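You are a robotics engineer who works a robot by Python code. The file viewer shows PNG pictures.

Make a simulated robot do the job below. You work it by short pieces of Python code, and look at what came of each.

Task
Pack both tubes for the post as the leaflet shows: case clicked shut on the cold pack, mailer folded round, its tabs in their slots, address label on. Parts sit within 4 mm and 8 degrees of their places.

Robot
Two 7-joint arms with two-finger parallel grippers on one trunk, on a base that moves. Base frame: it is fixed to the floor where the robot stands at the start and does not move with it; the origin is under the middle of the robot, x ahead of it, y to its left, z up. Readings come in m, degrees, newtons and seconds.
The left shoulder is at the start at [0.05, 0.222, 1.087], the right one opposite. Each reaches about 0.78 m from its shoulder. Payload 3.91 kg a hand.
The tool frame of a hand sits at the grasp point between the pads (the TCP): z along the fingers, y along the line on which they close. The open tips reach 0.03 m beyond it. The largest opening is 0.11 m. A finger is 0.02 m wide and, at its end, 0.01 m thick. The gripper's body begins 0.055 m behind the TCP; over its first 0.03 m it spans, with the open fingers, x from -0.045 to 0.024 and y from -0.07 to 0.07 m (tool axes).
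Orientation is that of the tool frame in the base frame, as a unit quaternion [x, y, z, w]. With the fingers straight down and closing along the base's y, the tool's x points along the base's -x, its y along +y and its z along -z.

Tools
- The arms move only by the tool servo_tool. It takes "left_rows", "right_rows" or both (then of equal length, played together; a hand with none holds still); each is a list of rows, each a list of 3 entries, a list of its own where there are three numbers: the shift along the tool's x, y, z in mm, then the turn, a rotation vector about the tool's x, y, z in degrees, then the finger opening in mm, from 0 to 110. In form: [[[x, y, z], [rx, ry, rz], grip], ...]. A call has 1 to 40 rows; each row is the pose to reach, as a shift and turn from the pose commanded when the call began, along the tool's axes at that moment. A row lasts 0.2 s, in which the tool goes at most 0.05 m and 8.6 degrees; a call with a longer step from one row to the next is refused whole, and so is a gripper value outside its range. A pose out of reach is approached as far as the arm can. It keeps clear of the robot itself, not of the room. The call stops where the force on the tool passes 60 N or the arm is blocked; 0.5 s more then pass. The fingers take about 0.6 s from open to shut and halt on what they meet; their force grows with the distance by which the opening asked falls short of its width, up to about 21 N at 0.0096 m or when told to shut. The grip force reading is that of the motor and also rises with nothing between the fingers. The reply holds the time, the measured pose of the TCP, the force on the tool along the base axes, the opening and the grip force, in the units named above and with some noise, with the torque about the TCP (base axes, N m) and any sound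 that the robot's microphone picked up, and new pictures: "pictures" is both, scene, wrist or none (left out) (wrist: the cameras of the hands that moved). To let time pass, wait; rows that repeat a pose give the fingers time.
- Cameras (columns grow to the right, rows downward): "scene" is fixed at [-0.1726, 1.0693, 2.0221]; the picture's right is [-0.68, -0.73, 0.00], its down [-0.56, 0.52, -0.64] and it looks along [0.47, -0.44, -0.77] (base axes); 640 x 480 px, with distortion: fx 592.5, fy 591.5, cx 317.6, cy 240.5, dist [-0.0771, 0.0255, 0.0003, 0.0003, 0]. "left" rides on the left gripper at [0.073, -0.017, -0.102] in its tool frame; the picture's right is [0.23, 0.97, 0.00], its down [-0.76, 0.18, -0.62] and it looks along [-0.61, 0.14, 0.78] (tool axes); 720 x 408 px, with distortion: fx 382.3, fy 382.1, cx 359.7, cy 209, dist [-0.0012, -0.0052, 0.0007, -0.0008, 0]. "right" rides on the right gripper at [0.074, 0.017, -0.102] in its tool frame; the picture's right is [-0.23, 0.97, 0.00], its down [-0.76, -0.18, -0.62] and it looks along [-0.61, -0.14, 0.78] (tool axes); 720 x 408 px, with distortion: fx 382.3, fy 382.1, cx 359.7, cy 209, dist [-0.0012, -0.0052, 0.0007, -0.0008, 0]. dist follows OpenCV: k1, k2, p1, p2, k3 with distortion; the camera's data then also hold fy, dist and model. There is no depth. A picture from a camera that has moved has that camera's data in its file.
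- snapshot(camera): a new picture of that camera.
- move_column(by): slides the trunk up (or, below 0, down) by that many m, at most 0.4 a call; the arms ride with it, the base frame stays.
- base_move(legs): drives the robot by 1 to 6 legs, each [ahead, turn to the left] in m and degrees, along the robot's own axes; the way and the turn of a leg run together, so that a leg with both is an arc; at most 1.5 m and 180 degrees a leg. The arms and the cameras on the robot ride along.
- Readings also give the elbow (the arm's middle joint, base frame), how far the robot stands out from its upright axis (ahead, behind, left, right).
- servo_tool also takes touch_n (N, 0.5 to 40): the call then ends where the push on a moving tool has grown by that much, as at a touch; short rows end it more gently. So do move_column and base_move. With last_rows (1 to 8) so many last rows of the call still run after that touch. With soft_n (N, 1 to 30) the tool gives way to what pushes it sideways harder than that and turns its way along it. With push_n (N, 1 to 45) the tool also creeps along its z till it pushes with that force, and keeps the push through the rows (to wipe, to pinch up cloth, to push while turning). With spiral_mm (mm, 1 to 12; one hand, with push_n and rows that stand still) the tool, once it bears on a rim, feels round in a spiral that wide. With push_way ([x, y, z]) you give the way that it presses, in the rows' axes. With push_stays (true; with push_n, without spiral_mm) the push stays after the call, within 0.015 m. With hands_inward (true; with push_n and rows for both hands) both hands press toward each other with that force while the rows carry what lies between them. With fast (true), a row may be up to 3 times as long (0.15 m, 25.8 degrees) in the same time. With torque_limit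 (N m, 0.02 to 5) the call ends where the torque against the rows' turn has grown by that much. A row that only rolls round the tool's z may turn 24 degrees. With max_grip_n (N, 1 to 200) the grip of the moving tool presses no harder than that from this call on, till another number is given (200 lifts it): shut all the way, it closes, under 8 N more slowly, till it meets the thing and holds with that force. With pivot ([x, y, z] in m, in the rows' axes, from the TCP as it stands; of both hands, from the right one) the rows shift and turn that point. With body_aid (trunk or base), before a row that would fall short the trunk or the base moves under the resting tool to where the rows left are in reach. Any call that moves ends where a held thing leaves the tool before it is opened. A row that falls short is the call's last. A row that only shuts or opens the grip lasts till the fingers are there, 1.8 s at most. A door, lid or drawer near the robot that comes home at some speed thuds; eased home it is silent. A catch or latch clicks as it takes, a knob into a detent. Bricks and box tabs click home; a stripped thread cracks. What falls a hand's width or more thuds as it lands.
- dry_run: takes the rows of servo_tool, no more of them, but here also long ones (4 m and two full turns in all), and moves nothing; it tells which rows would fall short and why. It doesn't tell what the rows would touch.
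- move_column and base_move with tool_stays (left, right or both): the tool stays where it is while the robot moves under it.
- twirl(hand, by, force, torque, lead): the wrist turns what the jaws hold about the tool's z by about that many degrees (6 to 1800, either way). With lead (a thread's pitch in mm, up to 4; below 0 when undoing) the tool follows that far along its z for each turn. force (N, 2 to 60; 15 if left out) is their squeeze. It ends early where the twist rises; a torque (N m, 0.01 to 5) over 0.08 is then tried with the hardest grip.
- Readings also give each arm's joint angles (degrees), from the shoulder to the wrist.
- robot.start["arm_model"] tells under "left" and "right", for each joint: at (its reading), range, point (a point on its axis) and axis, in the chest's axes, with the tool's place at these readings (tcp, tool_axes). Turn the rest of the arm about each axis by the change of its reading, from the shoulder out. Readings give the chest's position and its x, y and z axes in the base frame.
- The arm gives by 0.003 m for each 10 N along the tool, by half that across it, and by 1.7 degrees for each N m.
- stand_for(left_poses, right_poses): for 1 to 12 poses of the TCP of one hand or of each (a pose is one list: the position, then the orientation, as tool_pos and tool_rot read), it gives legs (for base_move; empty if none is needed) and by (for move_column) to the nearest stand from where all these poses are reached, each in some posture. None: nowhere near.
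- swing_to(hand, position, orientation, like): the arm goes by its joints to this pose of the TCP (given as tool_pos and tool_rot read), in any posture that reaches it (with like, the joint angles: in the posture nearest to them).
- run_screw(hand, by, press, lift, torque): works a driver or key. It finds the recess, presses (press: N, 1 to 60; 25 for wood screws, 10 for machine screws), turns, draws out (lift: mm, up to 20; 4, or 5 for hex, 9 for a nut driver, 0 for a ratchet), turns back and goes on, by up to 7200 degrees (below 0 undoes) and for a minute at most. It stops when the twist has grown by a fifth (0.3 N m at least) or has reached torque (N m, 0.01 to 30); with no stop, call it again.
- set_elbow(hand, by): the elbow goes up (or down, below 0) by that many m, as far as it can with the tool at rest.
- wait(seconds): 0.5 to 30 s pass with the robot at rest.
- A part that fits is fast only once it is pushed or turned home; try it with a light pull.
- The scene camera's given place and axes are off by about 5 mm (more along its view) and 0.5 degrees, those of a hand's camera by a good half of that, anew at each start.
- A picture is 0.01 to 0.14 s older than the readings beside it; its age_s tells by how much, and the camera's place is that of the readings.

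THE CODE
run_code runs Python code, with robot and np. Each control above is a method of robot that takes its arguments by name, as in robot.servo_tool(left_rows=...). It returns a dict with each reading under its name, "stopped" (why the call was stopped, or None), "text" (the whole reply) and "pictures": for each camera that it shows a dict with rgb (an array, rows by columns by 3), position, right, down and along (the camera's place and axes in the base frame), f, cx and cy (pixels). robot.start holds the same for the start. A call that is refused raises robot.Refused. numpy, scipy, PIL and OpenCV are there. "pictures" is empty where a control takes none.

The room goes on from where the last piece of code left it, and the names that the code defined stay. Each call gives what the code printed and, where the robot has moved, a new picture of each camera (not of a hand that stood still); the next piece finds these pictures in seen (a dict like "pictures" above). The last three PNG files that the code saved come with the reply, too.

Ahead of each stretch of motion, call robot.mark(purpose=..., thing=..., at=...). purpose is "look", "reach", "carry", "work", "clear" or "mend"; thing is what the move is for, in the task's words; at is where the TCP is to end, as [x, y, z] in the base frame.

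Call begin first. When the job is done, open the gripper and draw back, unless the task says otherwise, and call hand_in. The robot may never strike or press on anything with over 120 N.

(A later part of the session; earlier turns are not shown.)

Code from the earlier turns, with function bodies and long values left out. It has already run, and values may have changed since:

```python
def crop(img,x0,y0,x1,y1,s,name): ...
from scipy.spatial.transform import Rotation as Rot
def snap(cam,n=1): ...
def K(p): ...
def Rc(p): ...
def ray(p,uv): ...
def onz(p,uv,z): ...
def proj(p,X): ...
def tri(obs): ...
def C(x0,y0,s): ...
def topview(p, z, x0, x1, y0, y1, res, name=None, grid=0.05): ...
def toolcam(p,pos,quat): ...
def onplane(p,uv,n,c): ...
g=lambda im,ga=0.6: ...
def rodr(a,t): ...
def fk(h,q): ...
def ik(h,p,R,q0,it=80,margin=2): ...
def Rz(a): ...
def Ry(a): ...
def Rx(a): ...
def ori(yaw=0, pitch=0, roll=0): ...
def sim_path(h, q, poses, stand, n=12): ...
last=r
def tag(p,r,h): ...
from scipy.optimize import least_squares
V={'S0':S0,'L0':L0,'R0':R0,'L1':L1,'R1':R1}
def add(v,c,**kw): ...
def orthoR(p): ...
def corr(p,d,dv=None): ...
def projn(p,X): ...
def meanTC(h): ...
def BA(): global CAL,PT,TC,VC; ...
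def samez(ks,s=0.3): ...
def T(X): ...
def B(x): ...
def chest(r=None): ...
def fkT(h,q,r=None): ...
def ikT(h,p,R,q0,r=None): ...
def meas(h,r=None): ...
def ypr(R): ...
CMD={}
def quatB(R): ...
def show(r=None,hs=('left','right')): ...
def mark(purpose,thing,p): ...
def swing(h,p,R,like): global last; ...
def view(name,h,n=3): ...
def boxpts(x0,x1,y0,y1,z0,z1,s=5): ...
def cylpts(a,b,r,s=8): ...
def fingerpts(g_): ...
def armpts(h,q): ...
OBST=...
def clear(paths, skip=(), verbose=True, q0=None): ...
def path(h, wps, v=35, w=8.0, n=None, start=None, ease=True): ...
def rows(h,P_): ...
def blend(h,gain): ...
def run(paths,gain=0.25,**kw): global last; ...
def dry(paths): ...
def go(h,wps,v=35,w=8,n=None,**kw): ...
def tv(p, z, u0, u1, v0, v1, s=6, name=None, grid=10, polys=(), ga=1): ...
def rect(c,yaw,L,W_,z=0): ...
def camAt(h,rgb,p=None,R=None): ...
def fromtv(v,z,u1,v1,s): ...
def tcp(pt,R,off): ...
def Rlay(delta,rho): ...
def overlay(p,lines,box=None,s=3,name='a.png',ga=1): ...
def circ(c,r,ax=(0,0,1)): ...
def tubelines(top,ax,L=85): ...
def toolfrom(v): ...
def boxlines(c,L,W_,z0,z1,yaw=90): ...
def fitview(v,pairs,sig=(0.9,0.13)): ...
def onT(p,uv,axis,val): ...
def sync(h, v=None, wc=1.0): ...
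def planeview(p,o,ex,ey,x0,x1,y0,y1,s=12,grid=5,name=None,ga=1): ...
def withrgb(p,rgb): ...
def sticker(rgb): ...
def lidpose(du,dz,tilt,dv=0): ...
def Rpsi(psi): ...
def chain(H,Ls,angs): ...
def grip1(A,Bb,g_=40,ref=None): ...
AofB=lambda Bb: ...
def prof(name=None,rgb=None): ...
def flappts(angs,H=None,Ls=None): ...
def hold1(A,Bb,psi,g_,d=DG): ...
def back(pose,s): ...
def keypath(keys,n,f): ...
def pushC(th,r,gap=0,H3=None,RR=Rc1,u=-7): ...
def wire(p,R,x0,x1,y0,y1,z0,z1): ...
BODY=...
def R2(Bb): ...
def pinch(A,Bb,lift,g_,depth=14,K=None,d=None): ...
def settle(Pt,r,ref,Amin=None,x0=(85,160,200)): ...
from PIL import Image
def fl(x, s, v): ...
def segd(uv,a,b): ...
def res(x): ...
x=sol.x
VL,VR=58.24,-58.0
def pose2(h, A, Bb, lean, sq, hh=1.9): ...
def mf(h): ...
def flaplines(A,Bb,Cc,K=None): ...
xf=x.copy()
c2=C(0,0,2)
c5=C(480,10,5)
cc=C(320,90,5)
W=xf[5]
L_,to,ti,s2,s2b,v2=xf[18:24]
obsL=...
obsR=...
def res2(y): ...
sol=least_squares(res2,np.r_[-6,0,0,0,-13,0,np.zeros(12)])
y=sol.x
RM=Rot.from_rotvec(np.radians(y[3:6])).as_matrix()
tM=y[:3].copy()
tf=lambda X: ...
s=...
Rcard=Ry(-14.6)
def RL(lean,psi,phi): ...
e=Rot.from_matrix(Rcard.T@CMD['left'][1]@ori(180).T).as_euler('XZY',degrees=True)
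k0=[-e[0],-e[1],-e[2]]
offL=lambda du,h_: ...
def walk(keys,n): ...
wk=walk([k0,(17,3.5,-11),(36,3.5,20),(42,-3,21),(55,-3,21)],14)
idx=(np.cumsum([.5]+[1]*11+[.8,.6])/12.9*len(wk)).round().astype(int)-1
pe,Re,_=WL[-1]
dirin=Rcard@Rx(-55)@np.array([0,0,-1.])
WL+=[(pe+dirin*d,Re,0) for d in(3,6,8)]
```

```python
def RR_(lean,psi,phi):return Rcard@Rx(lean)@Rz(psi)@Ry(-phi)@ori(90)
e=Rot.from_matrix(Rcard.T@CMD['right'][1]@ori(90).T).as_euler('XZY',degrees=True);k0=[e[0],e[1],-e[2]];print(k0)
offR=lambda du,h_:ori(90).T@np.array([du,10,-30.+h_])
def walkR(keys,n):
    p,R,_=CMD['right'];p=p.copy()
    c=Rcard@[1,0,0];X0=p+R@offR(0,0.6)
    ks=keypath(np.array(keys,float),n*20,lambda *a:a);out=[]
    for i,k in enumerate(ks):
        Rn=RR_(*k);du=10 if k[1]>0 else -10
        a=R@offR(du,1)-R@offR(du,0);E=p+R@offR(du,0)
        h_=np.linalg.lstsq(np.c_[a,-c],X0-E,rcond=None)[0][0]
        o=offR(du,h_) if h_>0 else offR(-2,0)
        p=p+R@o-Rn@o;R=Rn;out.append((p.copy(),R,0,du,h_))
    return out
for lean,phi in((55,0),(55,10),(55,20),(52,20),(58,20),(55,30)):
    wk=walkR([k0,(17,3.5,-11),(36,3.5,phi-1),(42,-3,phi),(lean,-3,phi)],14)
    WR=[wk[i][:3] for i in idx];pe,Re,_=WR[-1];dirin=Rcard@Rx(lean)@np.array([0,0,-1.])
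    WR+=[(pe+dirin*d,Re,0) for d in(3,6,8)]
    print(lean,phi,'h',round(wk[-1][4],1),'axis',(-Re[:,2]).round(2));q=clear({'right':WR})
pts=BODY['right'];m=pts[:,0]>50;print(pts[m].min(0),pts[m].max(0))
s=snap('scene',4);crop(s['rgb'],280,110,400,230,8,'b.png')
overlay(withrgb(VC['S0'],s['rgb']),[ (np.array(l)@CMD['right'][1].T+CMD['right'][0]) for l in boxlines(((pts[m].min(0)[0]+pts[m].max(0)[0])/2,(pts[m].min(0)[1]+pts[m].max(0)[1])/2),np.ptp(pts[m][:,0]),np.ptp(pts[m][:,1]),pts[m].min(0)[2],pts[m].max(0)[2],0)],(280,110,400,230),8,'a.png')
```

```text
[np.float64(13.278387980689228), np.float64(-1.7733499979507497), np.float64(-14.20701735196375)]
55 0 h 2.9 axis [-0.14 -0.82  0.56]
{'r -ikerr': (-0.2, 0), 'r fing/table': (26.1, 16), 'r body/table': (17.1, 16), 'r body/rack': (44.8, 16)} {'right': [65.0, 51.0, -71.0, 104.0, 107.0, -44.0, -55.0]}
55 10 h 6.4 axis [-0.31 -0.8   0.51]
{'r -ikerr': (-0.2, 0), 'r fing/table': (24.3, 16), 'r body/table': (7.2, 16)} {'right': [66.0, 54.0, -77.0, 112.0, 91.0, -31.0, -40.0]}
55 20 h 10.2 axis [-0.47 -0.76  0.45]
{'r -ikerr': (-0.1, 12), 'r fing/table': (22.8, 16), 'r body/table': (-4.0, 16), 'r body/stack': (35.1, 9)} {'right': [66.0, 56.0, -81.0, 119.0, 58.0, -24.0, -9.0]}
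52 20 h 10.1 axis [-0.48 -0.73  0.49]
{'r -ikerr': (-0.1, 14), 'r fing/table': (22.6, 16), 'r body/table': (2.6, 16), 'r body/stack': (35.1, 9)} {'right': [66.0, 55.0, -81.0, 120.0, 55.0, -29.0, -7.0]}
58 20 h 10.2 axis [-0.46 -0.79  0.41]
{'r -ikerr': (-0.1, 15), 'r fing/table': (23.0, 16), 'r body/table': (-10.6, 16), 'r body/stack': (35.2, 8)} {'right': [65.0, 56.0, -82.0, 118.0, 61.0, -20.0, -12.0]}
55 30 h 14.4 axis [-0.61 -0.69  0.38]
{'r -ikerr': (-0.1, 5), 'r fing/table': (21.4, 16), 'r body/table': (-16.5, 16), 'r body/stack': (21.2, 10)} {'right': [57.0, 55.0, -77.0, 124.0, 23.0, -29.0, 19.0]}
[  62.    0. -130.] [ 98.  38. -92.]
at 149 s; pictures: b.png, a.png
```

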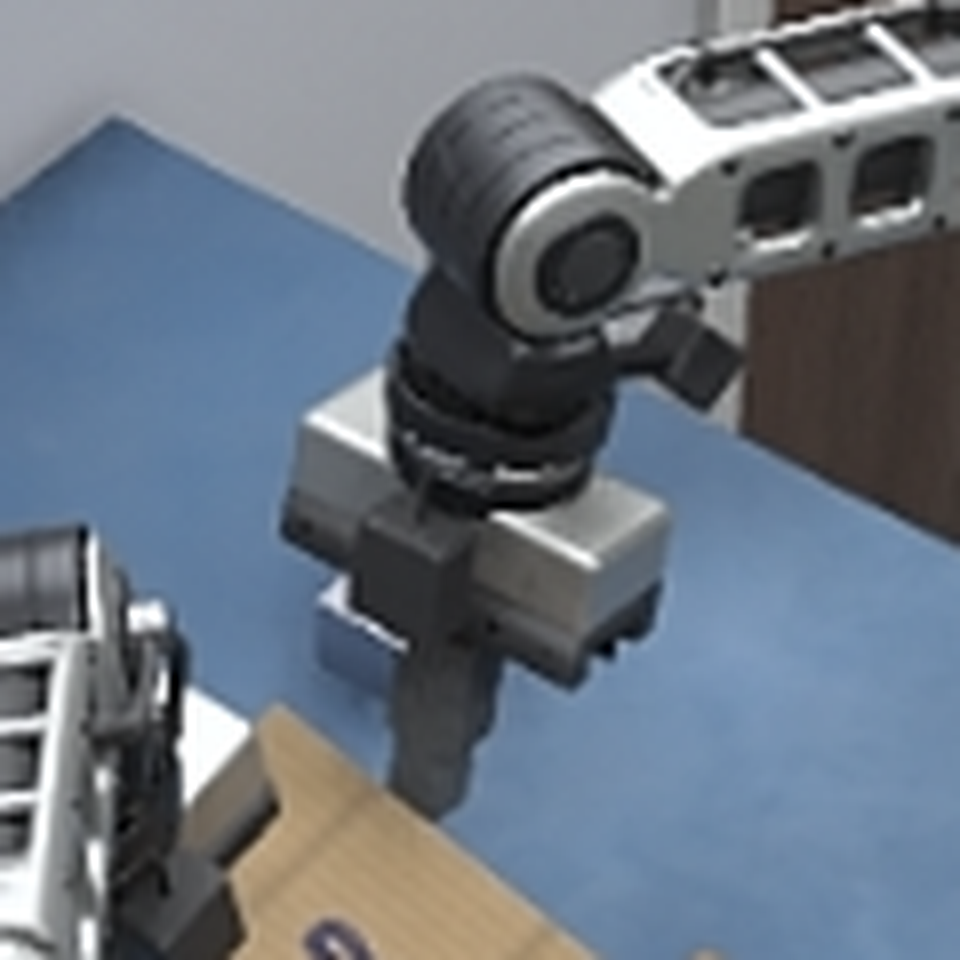

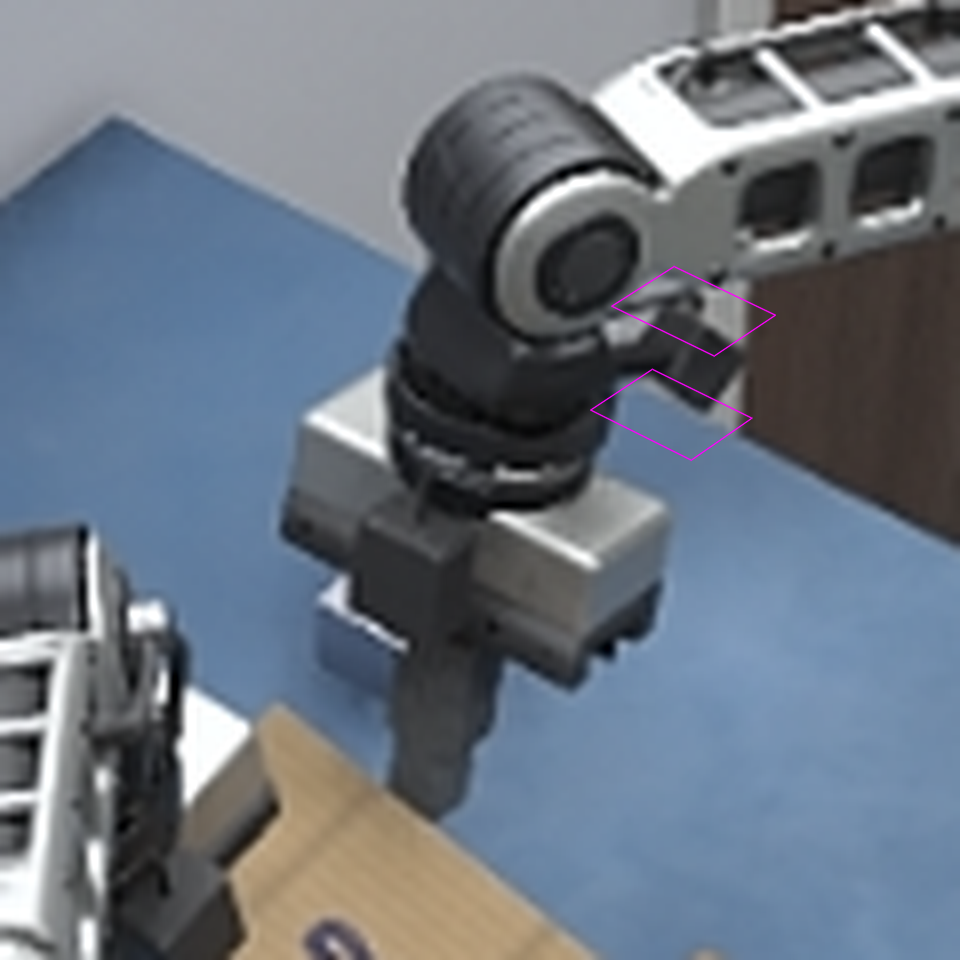

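```python
lean=57
wk=walkR([k0,(17,3.5,-11),(31,3.5,9),(39,-3,10),(lean,-3,4)],14)
idx=(np.cumsum([.5]+[1]*8+[.8,.6])/9.9*len(wk)).round().astype(int)-1
WR=[wk[i][:3] for i in idx];pe,Re,_=WR[-1];dirin=Rcard@Rx(lean)@np.array([0,0,-1.])
WR+=[(pe+dirin*d,Re,0) for d in(3.5,7.5,10,10,10)]
pl,Rl,_=CMD['left'];n=len(WR)
WLf=[(pl+np.array([0,d,0]),Rl,0) for d in [-.3]*(n-6)+[0.2,1,1.8,1.8,1.8,1.8]]
print('h',wk[-1][4]);clear({'right':WR,'left':WLf});dry({'right':WR,'left':WLf})
mark('mend','mailer flap 2',WR[-1][0])
run({'right':WR,'left':WLf},gain=0);print(mf('left'),mf('right'))
view('L40','left');view('R49','right')
crop(g(V['L40']['rgb'],.7),480,70,720,300,5,'c.png')
```

```text
h 6.4054693331543975
{'l -ikerr': (-0.0, 15), 'l fing/table': (45.4, 15), 'l body/leaflet': (48.9, 15), 'r -ikerr': (-0.1, 9), 'r fing/table': (23.1, 15), 'r body/table': (6.1, 15), 'r body/rack': (41.3, 15)} {'right': [66.0, 52.0, -75.0, 107.0, 106.0, -37.0, -54.0], 'left': [116.0, 25.0, -121.0, 90.0, -56.0, 62.0, 47.0]}
every row is in reach
right meas-cmd [0.6 0.4 0.3] [-0.4   0.    0.09]
left meas-cmd [ 0.2 -0.5 -0.1] [-0.06  0.1  -0.09]
t 152.5 stopped None chest [-344.  -22.  226.]
right [128.7 -72.6  46.9] [106.4  55.1 -25.4] fk [127.3 -73.3  46.5] F [-0.3 -1.3 -0.6] M [-0.02 -0.01  0.  ] open 0.0 16.6 q [ 66.  52. -75. 107. 105. -37. -53.]
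left [130.5  73.4  74.3] [178.4  -0.3  13.4] fk [130.4  74.3  74.1] F [-0.1  1.8  0.5] M [ 0.   -0.04  0.03] open 0.0 16.6 q [ 116.   25. -121.   90.  -56.   62.   46.]
left_mean force : [-0.53, 1.21, 0.06]
right_mean force : [0.16, -1.08, -0.92]
left joints allow a turn about the tool's z of : [220.0, -140.0]
right joints allow a turn about the tool's z of : [260.0, -120.0]
[-0.4  1.3  0.1] [ 0.  -1.1 -0.9]
at 153 s; pictures: scene, right, c.png
```

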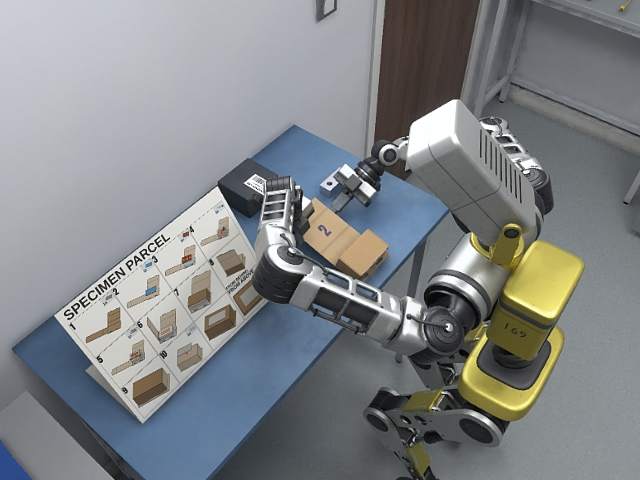

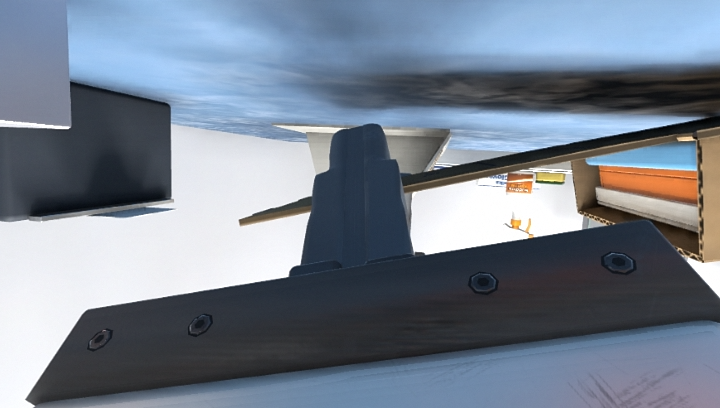

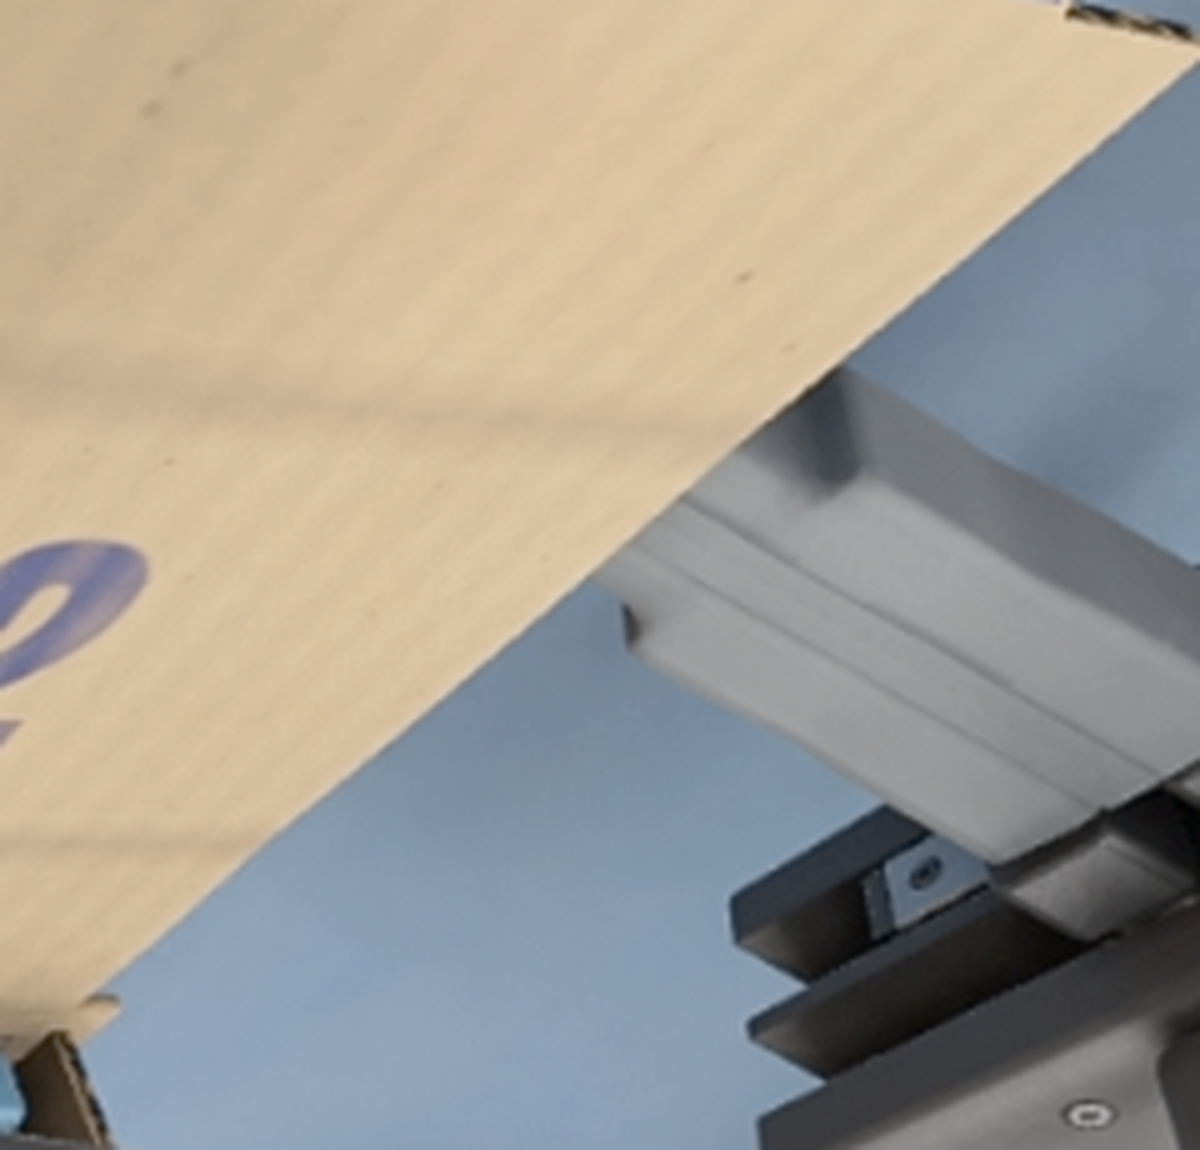

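```python
im=np.ascontiguousarray(V['R49']['rgb'][::-1,::-1])
crop(im,0,130,170,310,6,'a.png');crop(im,530,170,720,230,7,'b.png')
RH=Rx(-55)@ori(90);offH=np.array([-10,0,30.])
def tilt(X,a):return Ry(-a)@(np.array(X,float)-[-44.4,0,0.3])+[-44.4,0,0.3]+[-5.56,-0.8,0]
Xh=(2,47,44.8)
pl,Rl,_=CMD['left']
wps=[(pl+[-2,9,1],Rx(-16)@ori(176),0),((70,88,88),Rx(-40)@ori(130),0),(tcp(tilt(Xh,13.85)+[4,3,12],RH,offH),Rx(-54)@ori(94),0),(tcp(tilt(Xh,13.85)+[0,0,2.5],RH,offH),RH,0)]
PL=path('left',wps,v=25,w=8)
PL+=[(tcp(tilt(Xh,a)+[0,0,dz],RH,offH),RH,0) for a,dz in((13.3,0),(11,-.3),(8,-.5),(5,-.7),(2.3,-.9),(0.6,-1.1),(0,-1.8),(0,-1.8),(0,-1.8),(0,-1.8))]
OBST['flap']=tf(boxpts(36,199,-58,58,3,6,3))
print(len(PL));clear({'left':PL[:-10]});clear({'left':PL[-10:]},skip=('stack','flap'));dry({'left':PL})
print(RH@offH,RH@[10,0,30])
```

```text
24
{'l -ikerr': (-0.1, 13), 'l fing/table': (46.2, 0), 'l fing/stack': (1.3, 10), 'l fing/flap': (6.5, 1), 'l body/leaflet': (32.8, 2)} {'left': [92.0, 64.0, -100.0, 129.0, -57.0, 38.0, -48.0]}
{'l -ikerr': (-0.1, 2), 'l fing/table': (45.5, 6)} {'left': [93.0, 62.0, -104.0, 125.0, -54.0, 36.0, -53.0]}
every row is in reach
[  0.    -18.839 -25.399] [ -0.    -30.31   -9.016]
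at 153 s; pictures: scene, a.png, b.png
```

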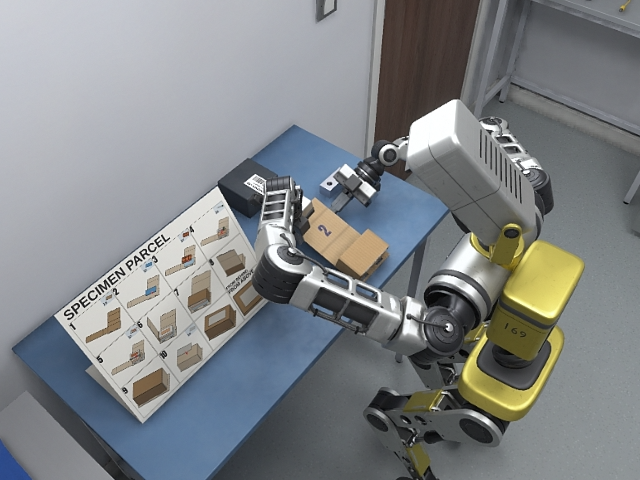

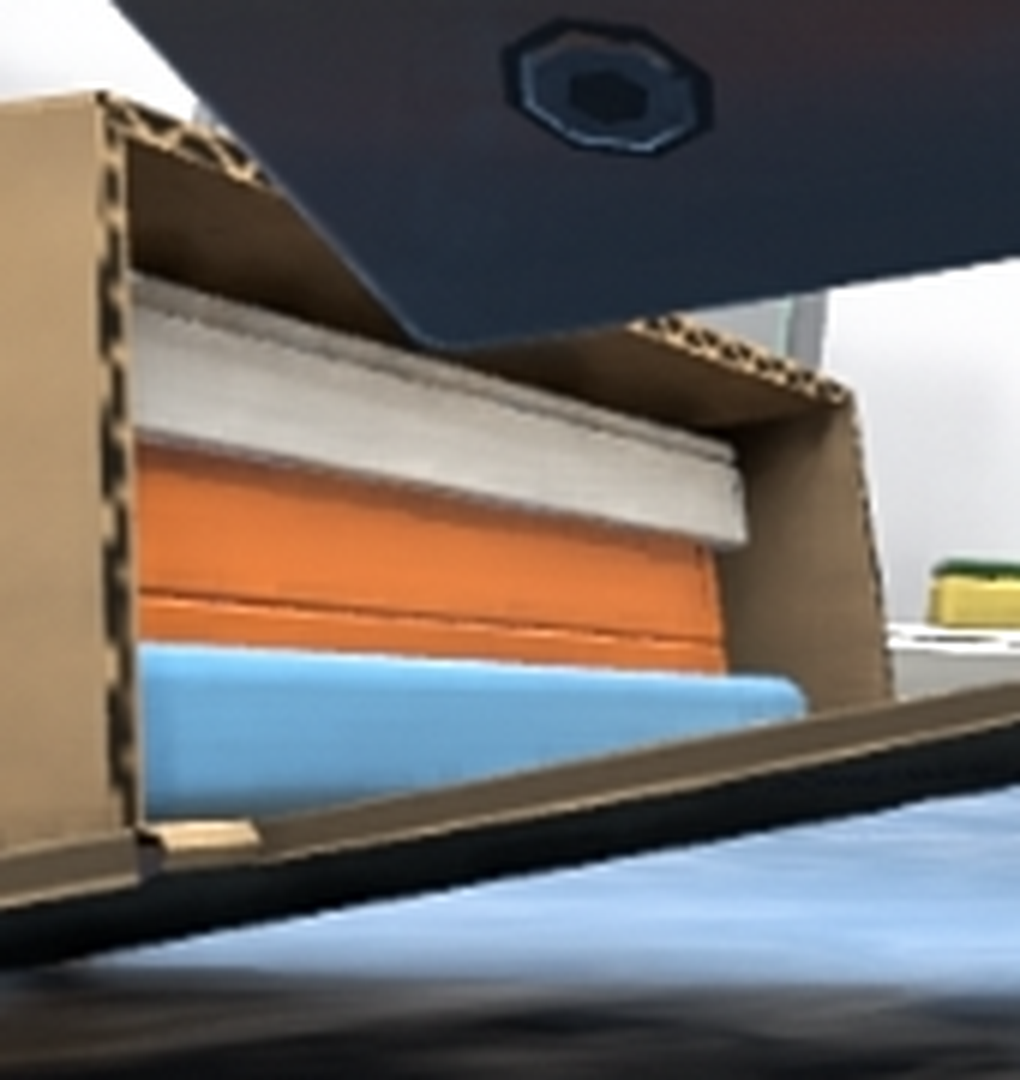

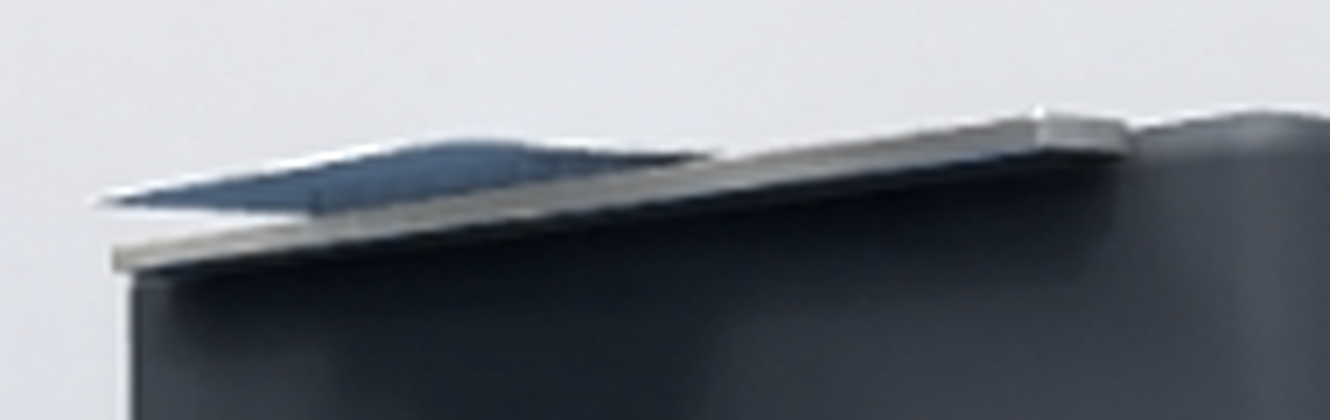

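```python
offH=np.array([-10,-10,30.]);Xh=(12,47,44.8)
wps=[(pl+[-2,9,1.5],Rx(-16)@ori(176),0),((70,88,98),Rx(-40)@ori(130),0),(tcp(tilt(Xh,13.85)+[8,4,17],RH,offH),Rx(-53)@ori(96),0),(tcp(tilt(Xh,13.85)+[0,0,2.5],RH,offH),RH,0)]
PL=path('left',wps,v=25,w=8)
PL+=[(tcp(tilt(Xh,a)+[0,0,dz],RH,offH),RH,0) for a,dz in((13.3,0),(11,-.3),(8,-.5),(5,-.7),(2.3,-.9),(0.6,-1.1),(0,-1.8),(0,-1.8),(0,-1.8),(0,-1.8))]
clear({'left':PL[:-10]})
mark('mend','mailer (hold it down)',PL[-1][0])
run({'left':PL},gain=0);print(mf('left'));show(hs=['right'])
view('L41','left');view('R50','right')
K1=np.array([30.2,1.8]);VL,VR=57.5,-58.7
overlay(VC['R50'],flaplines(24,27,27),None,2,'b.png');overlay(VC['L41'],flaplines(24,27,27)+boxlines((-6.2,-0.8),120,67.6,3.3,44.8),None,2,'a.png')
```

```text
{'l -ikerr': (-0.2, 13), 'l fing/table': (46.8, 0), 'l fing/stack': (2.8, 13), 'l fing/flap': (6.8, 0), 'l body/leaflet': (34.3, 2)} {'left': [92.0, 64.0, -99.0, 129.0, -57.0, 38.0, -48.0]}
left meas-cmd [ 0.5 -0.4  3. ] [-0.55 -0.26  0.13]
t 157.4 stopped None chest [-344.  -22.  226.]
left [-3.1 64.6 71.4] [ 89.8 -55.5  -0.5] fk [-2.5 64.7 71.5] F [-0.2  0.6 10.6] M [-0.17  0.    0.03] open 0.0 16.3 q [ 88.  62. -98. 125. -56.  38. -51.]
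left_mean force : [-0.17, 1.25, 10.53]
right_mean force : [0.36, -0.26, -1.42]
left joints allow a turn about the tool's z of : [130.0, -270.0]
heard : thud
[ 0.   1.3 10.5]
t 157.4 stopped None chest [-344.  -22.  226.]
right [128.2 -72.5  46.5] [106.5  55.  -25.4] fk [126.4 -72.9  46.1] F [ 0.8 -0.4 -1.9] M [-0.03 -0.04 -0.02] open 0.0 15.9 q [ 66.  52. -75. 107. 105. -37. -53.]
left_mean force : [-0.17, 1.25, 10.53]
right_mean force : [0.36, -0.26, -1.42]
left joints allow a turn about the tool's z of : [130.0, -270.0]
heard : thud
at 157 s; pictures: scene, left, b.png, a.png
```

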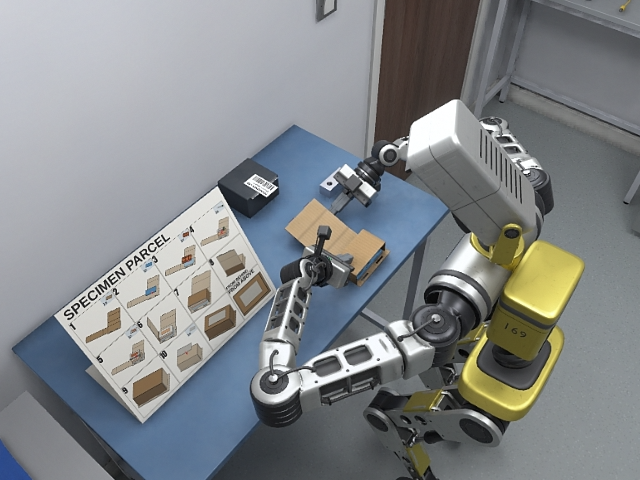

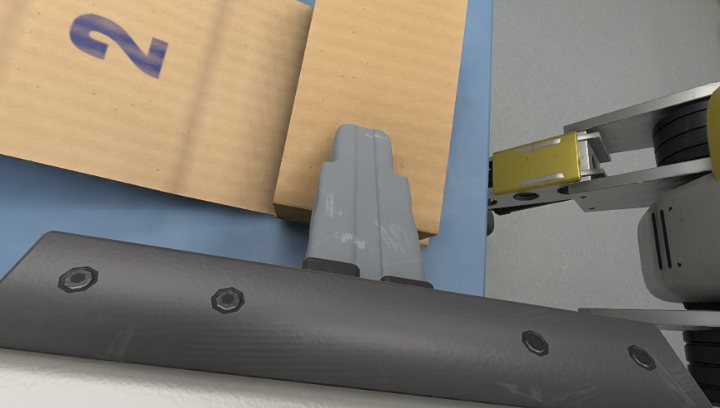

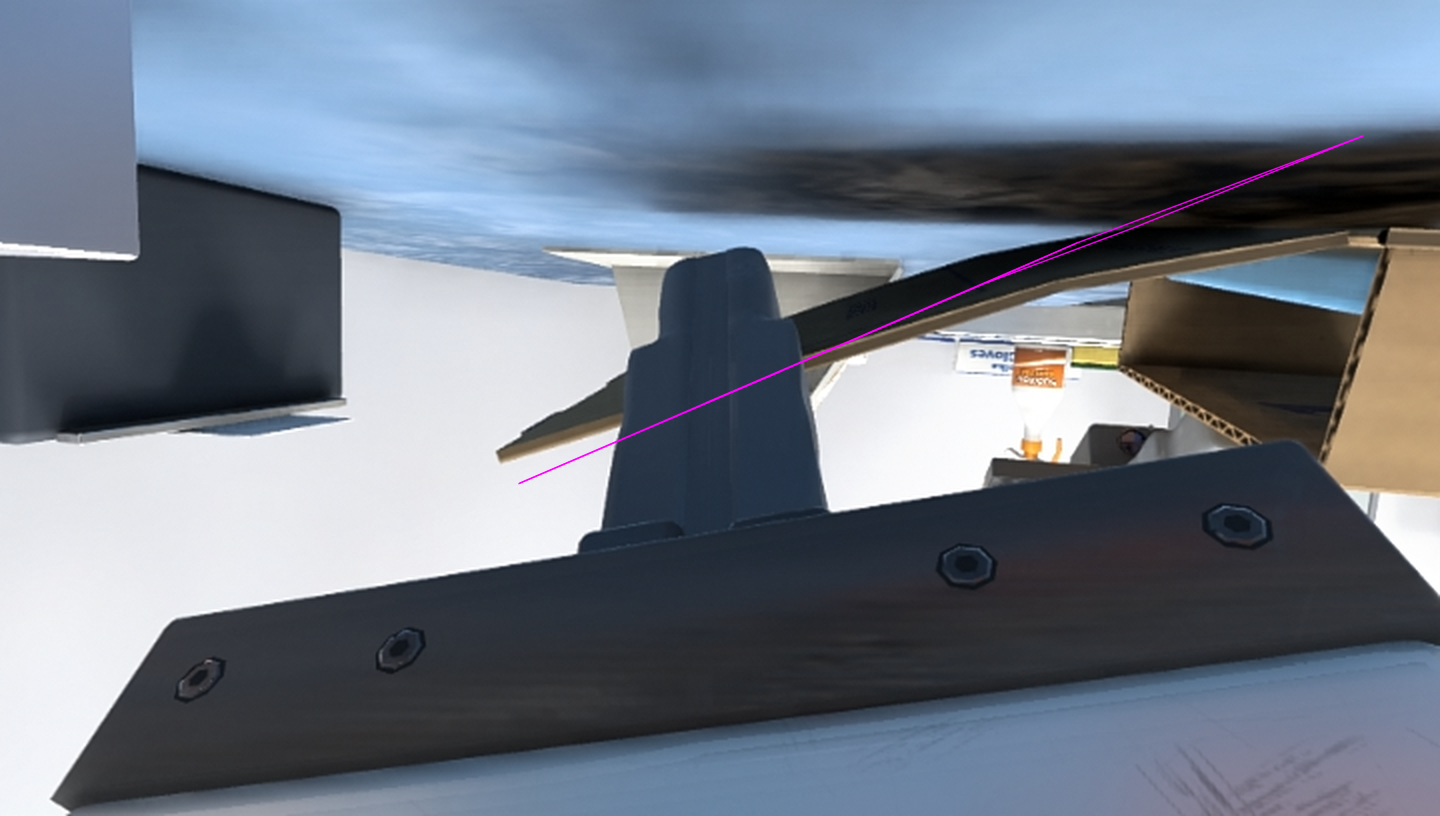

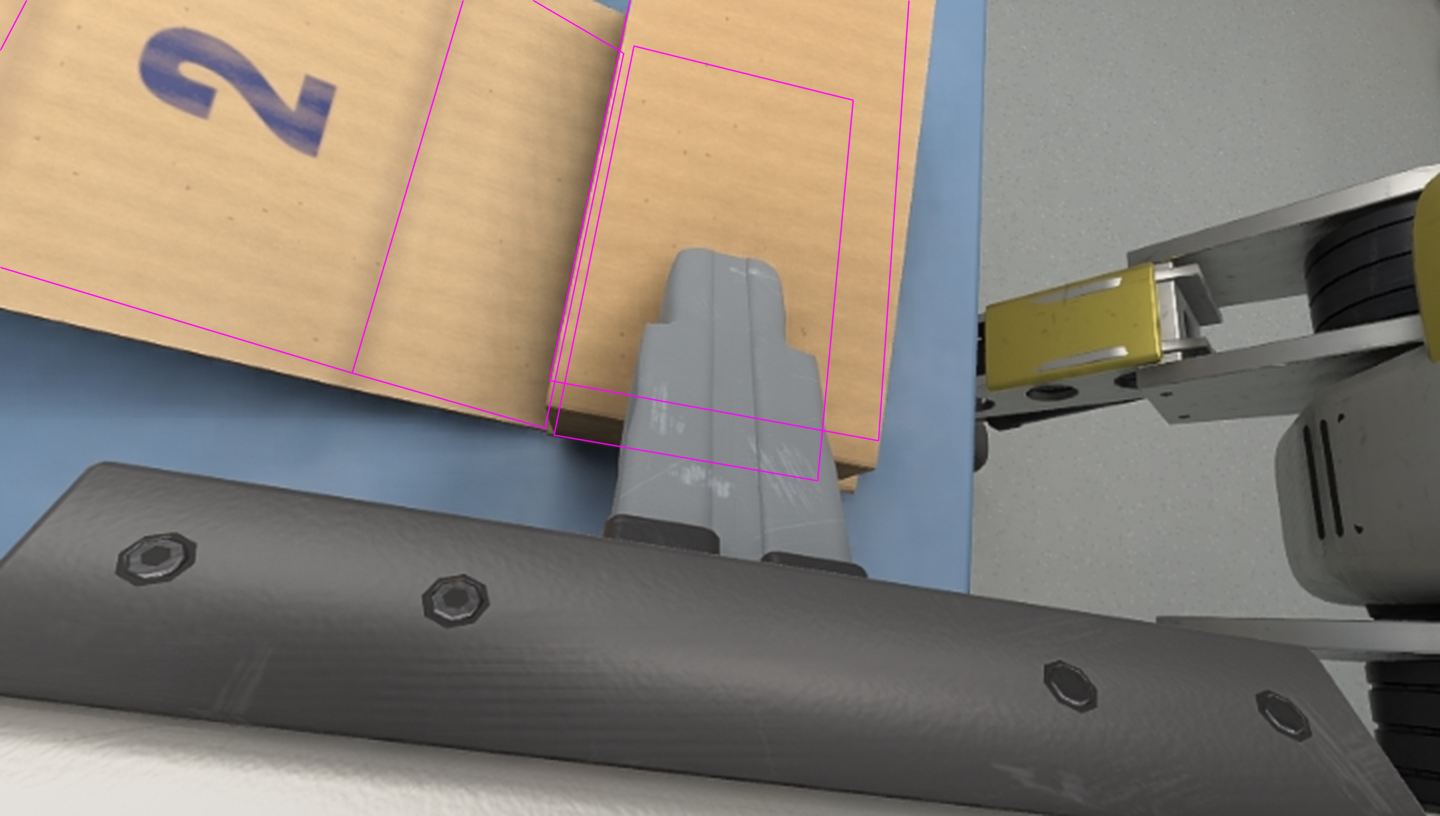

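```python
s=snap('scene',6);S_drop=s
Image.fromarray(g(s['rgb'],0.75)).resize((1600,1200),Image.LANCZOS).save('a.png')
crop(g(s['rgb'],0.7),300,200,480,400,7,'b.png')
crop(g(V['L41']['rgb'],0.7),400,0,720,340,4,'c.png')
print(last['text'])
```

```text
t: 157.4
left_tool_pos: [0.4126, 0.4495, 0.9309]
left_tool_rot: [0.669, -0.579, 0.354, 0.303]
left_wrist_force: [-0.3, 0.6, 10.6]
left_mean force: [-0.17, 1.25, 10.53]
left_wrist_torque: [-0.17, -0.02, 0.03]
left_opening: 0.0
left_finger_force: 16.3
left_joint angles: [88.2, 62.1, -98.2, 125.3, -56.1, 37.6, -51.1]
left_elbow: [0.204, 0.82, 1.0774]
right_tool_pos: [0.5622, 0.3326, 0.906]
right_tool_rot: [0.674, -0.552, -0.274, -0.407]
right_wrist_force: [0.9, -0.3, -1.9]
right_mean force: [0.36, -0.26, -1.42]
right_wrist_torque: [-0.02, -0.04, -0.02]
right_opening: 0.0
right_finger_force: 15.9
right_joint angles: [65.7, 51.9, -74.8, 106.7, 105.3, -37.2, -53.2]
right_elbow: [0.3988, -0.0789, 1.0078]
left joints allow a turn about the tool's z of: [130.0, -270.0]
trunk travel left (down, up): [-0.329, 0.153]
robot x, y, heading: [0.0879, 0.317, 10.7]
stands out: [0.512, 0.293, 0.538, 0.512]
chest position: [0.0876, 0.3145, 1.0858]
chest axes: [[0.9827, 0.185, 0.0004], [-0.185, 0.9827, 0.0001], [-0.0004, -0.0001, 1.0]]
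heard: thud
at 157 s; pictures: a.png, b.png, c.png
```

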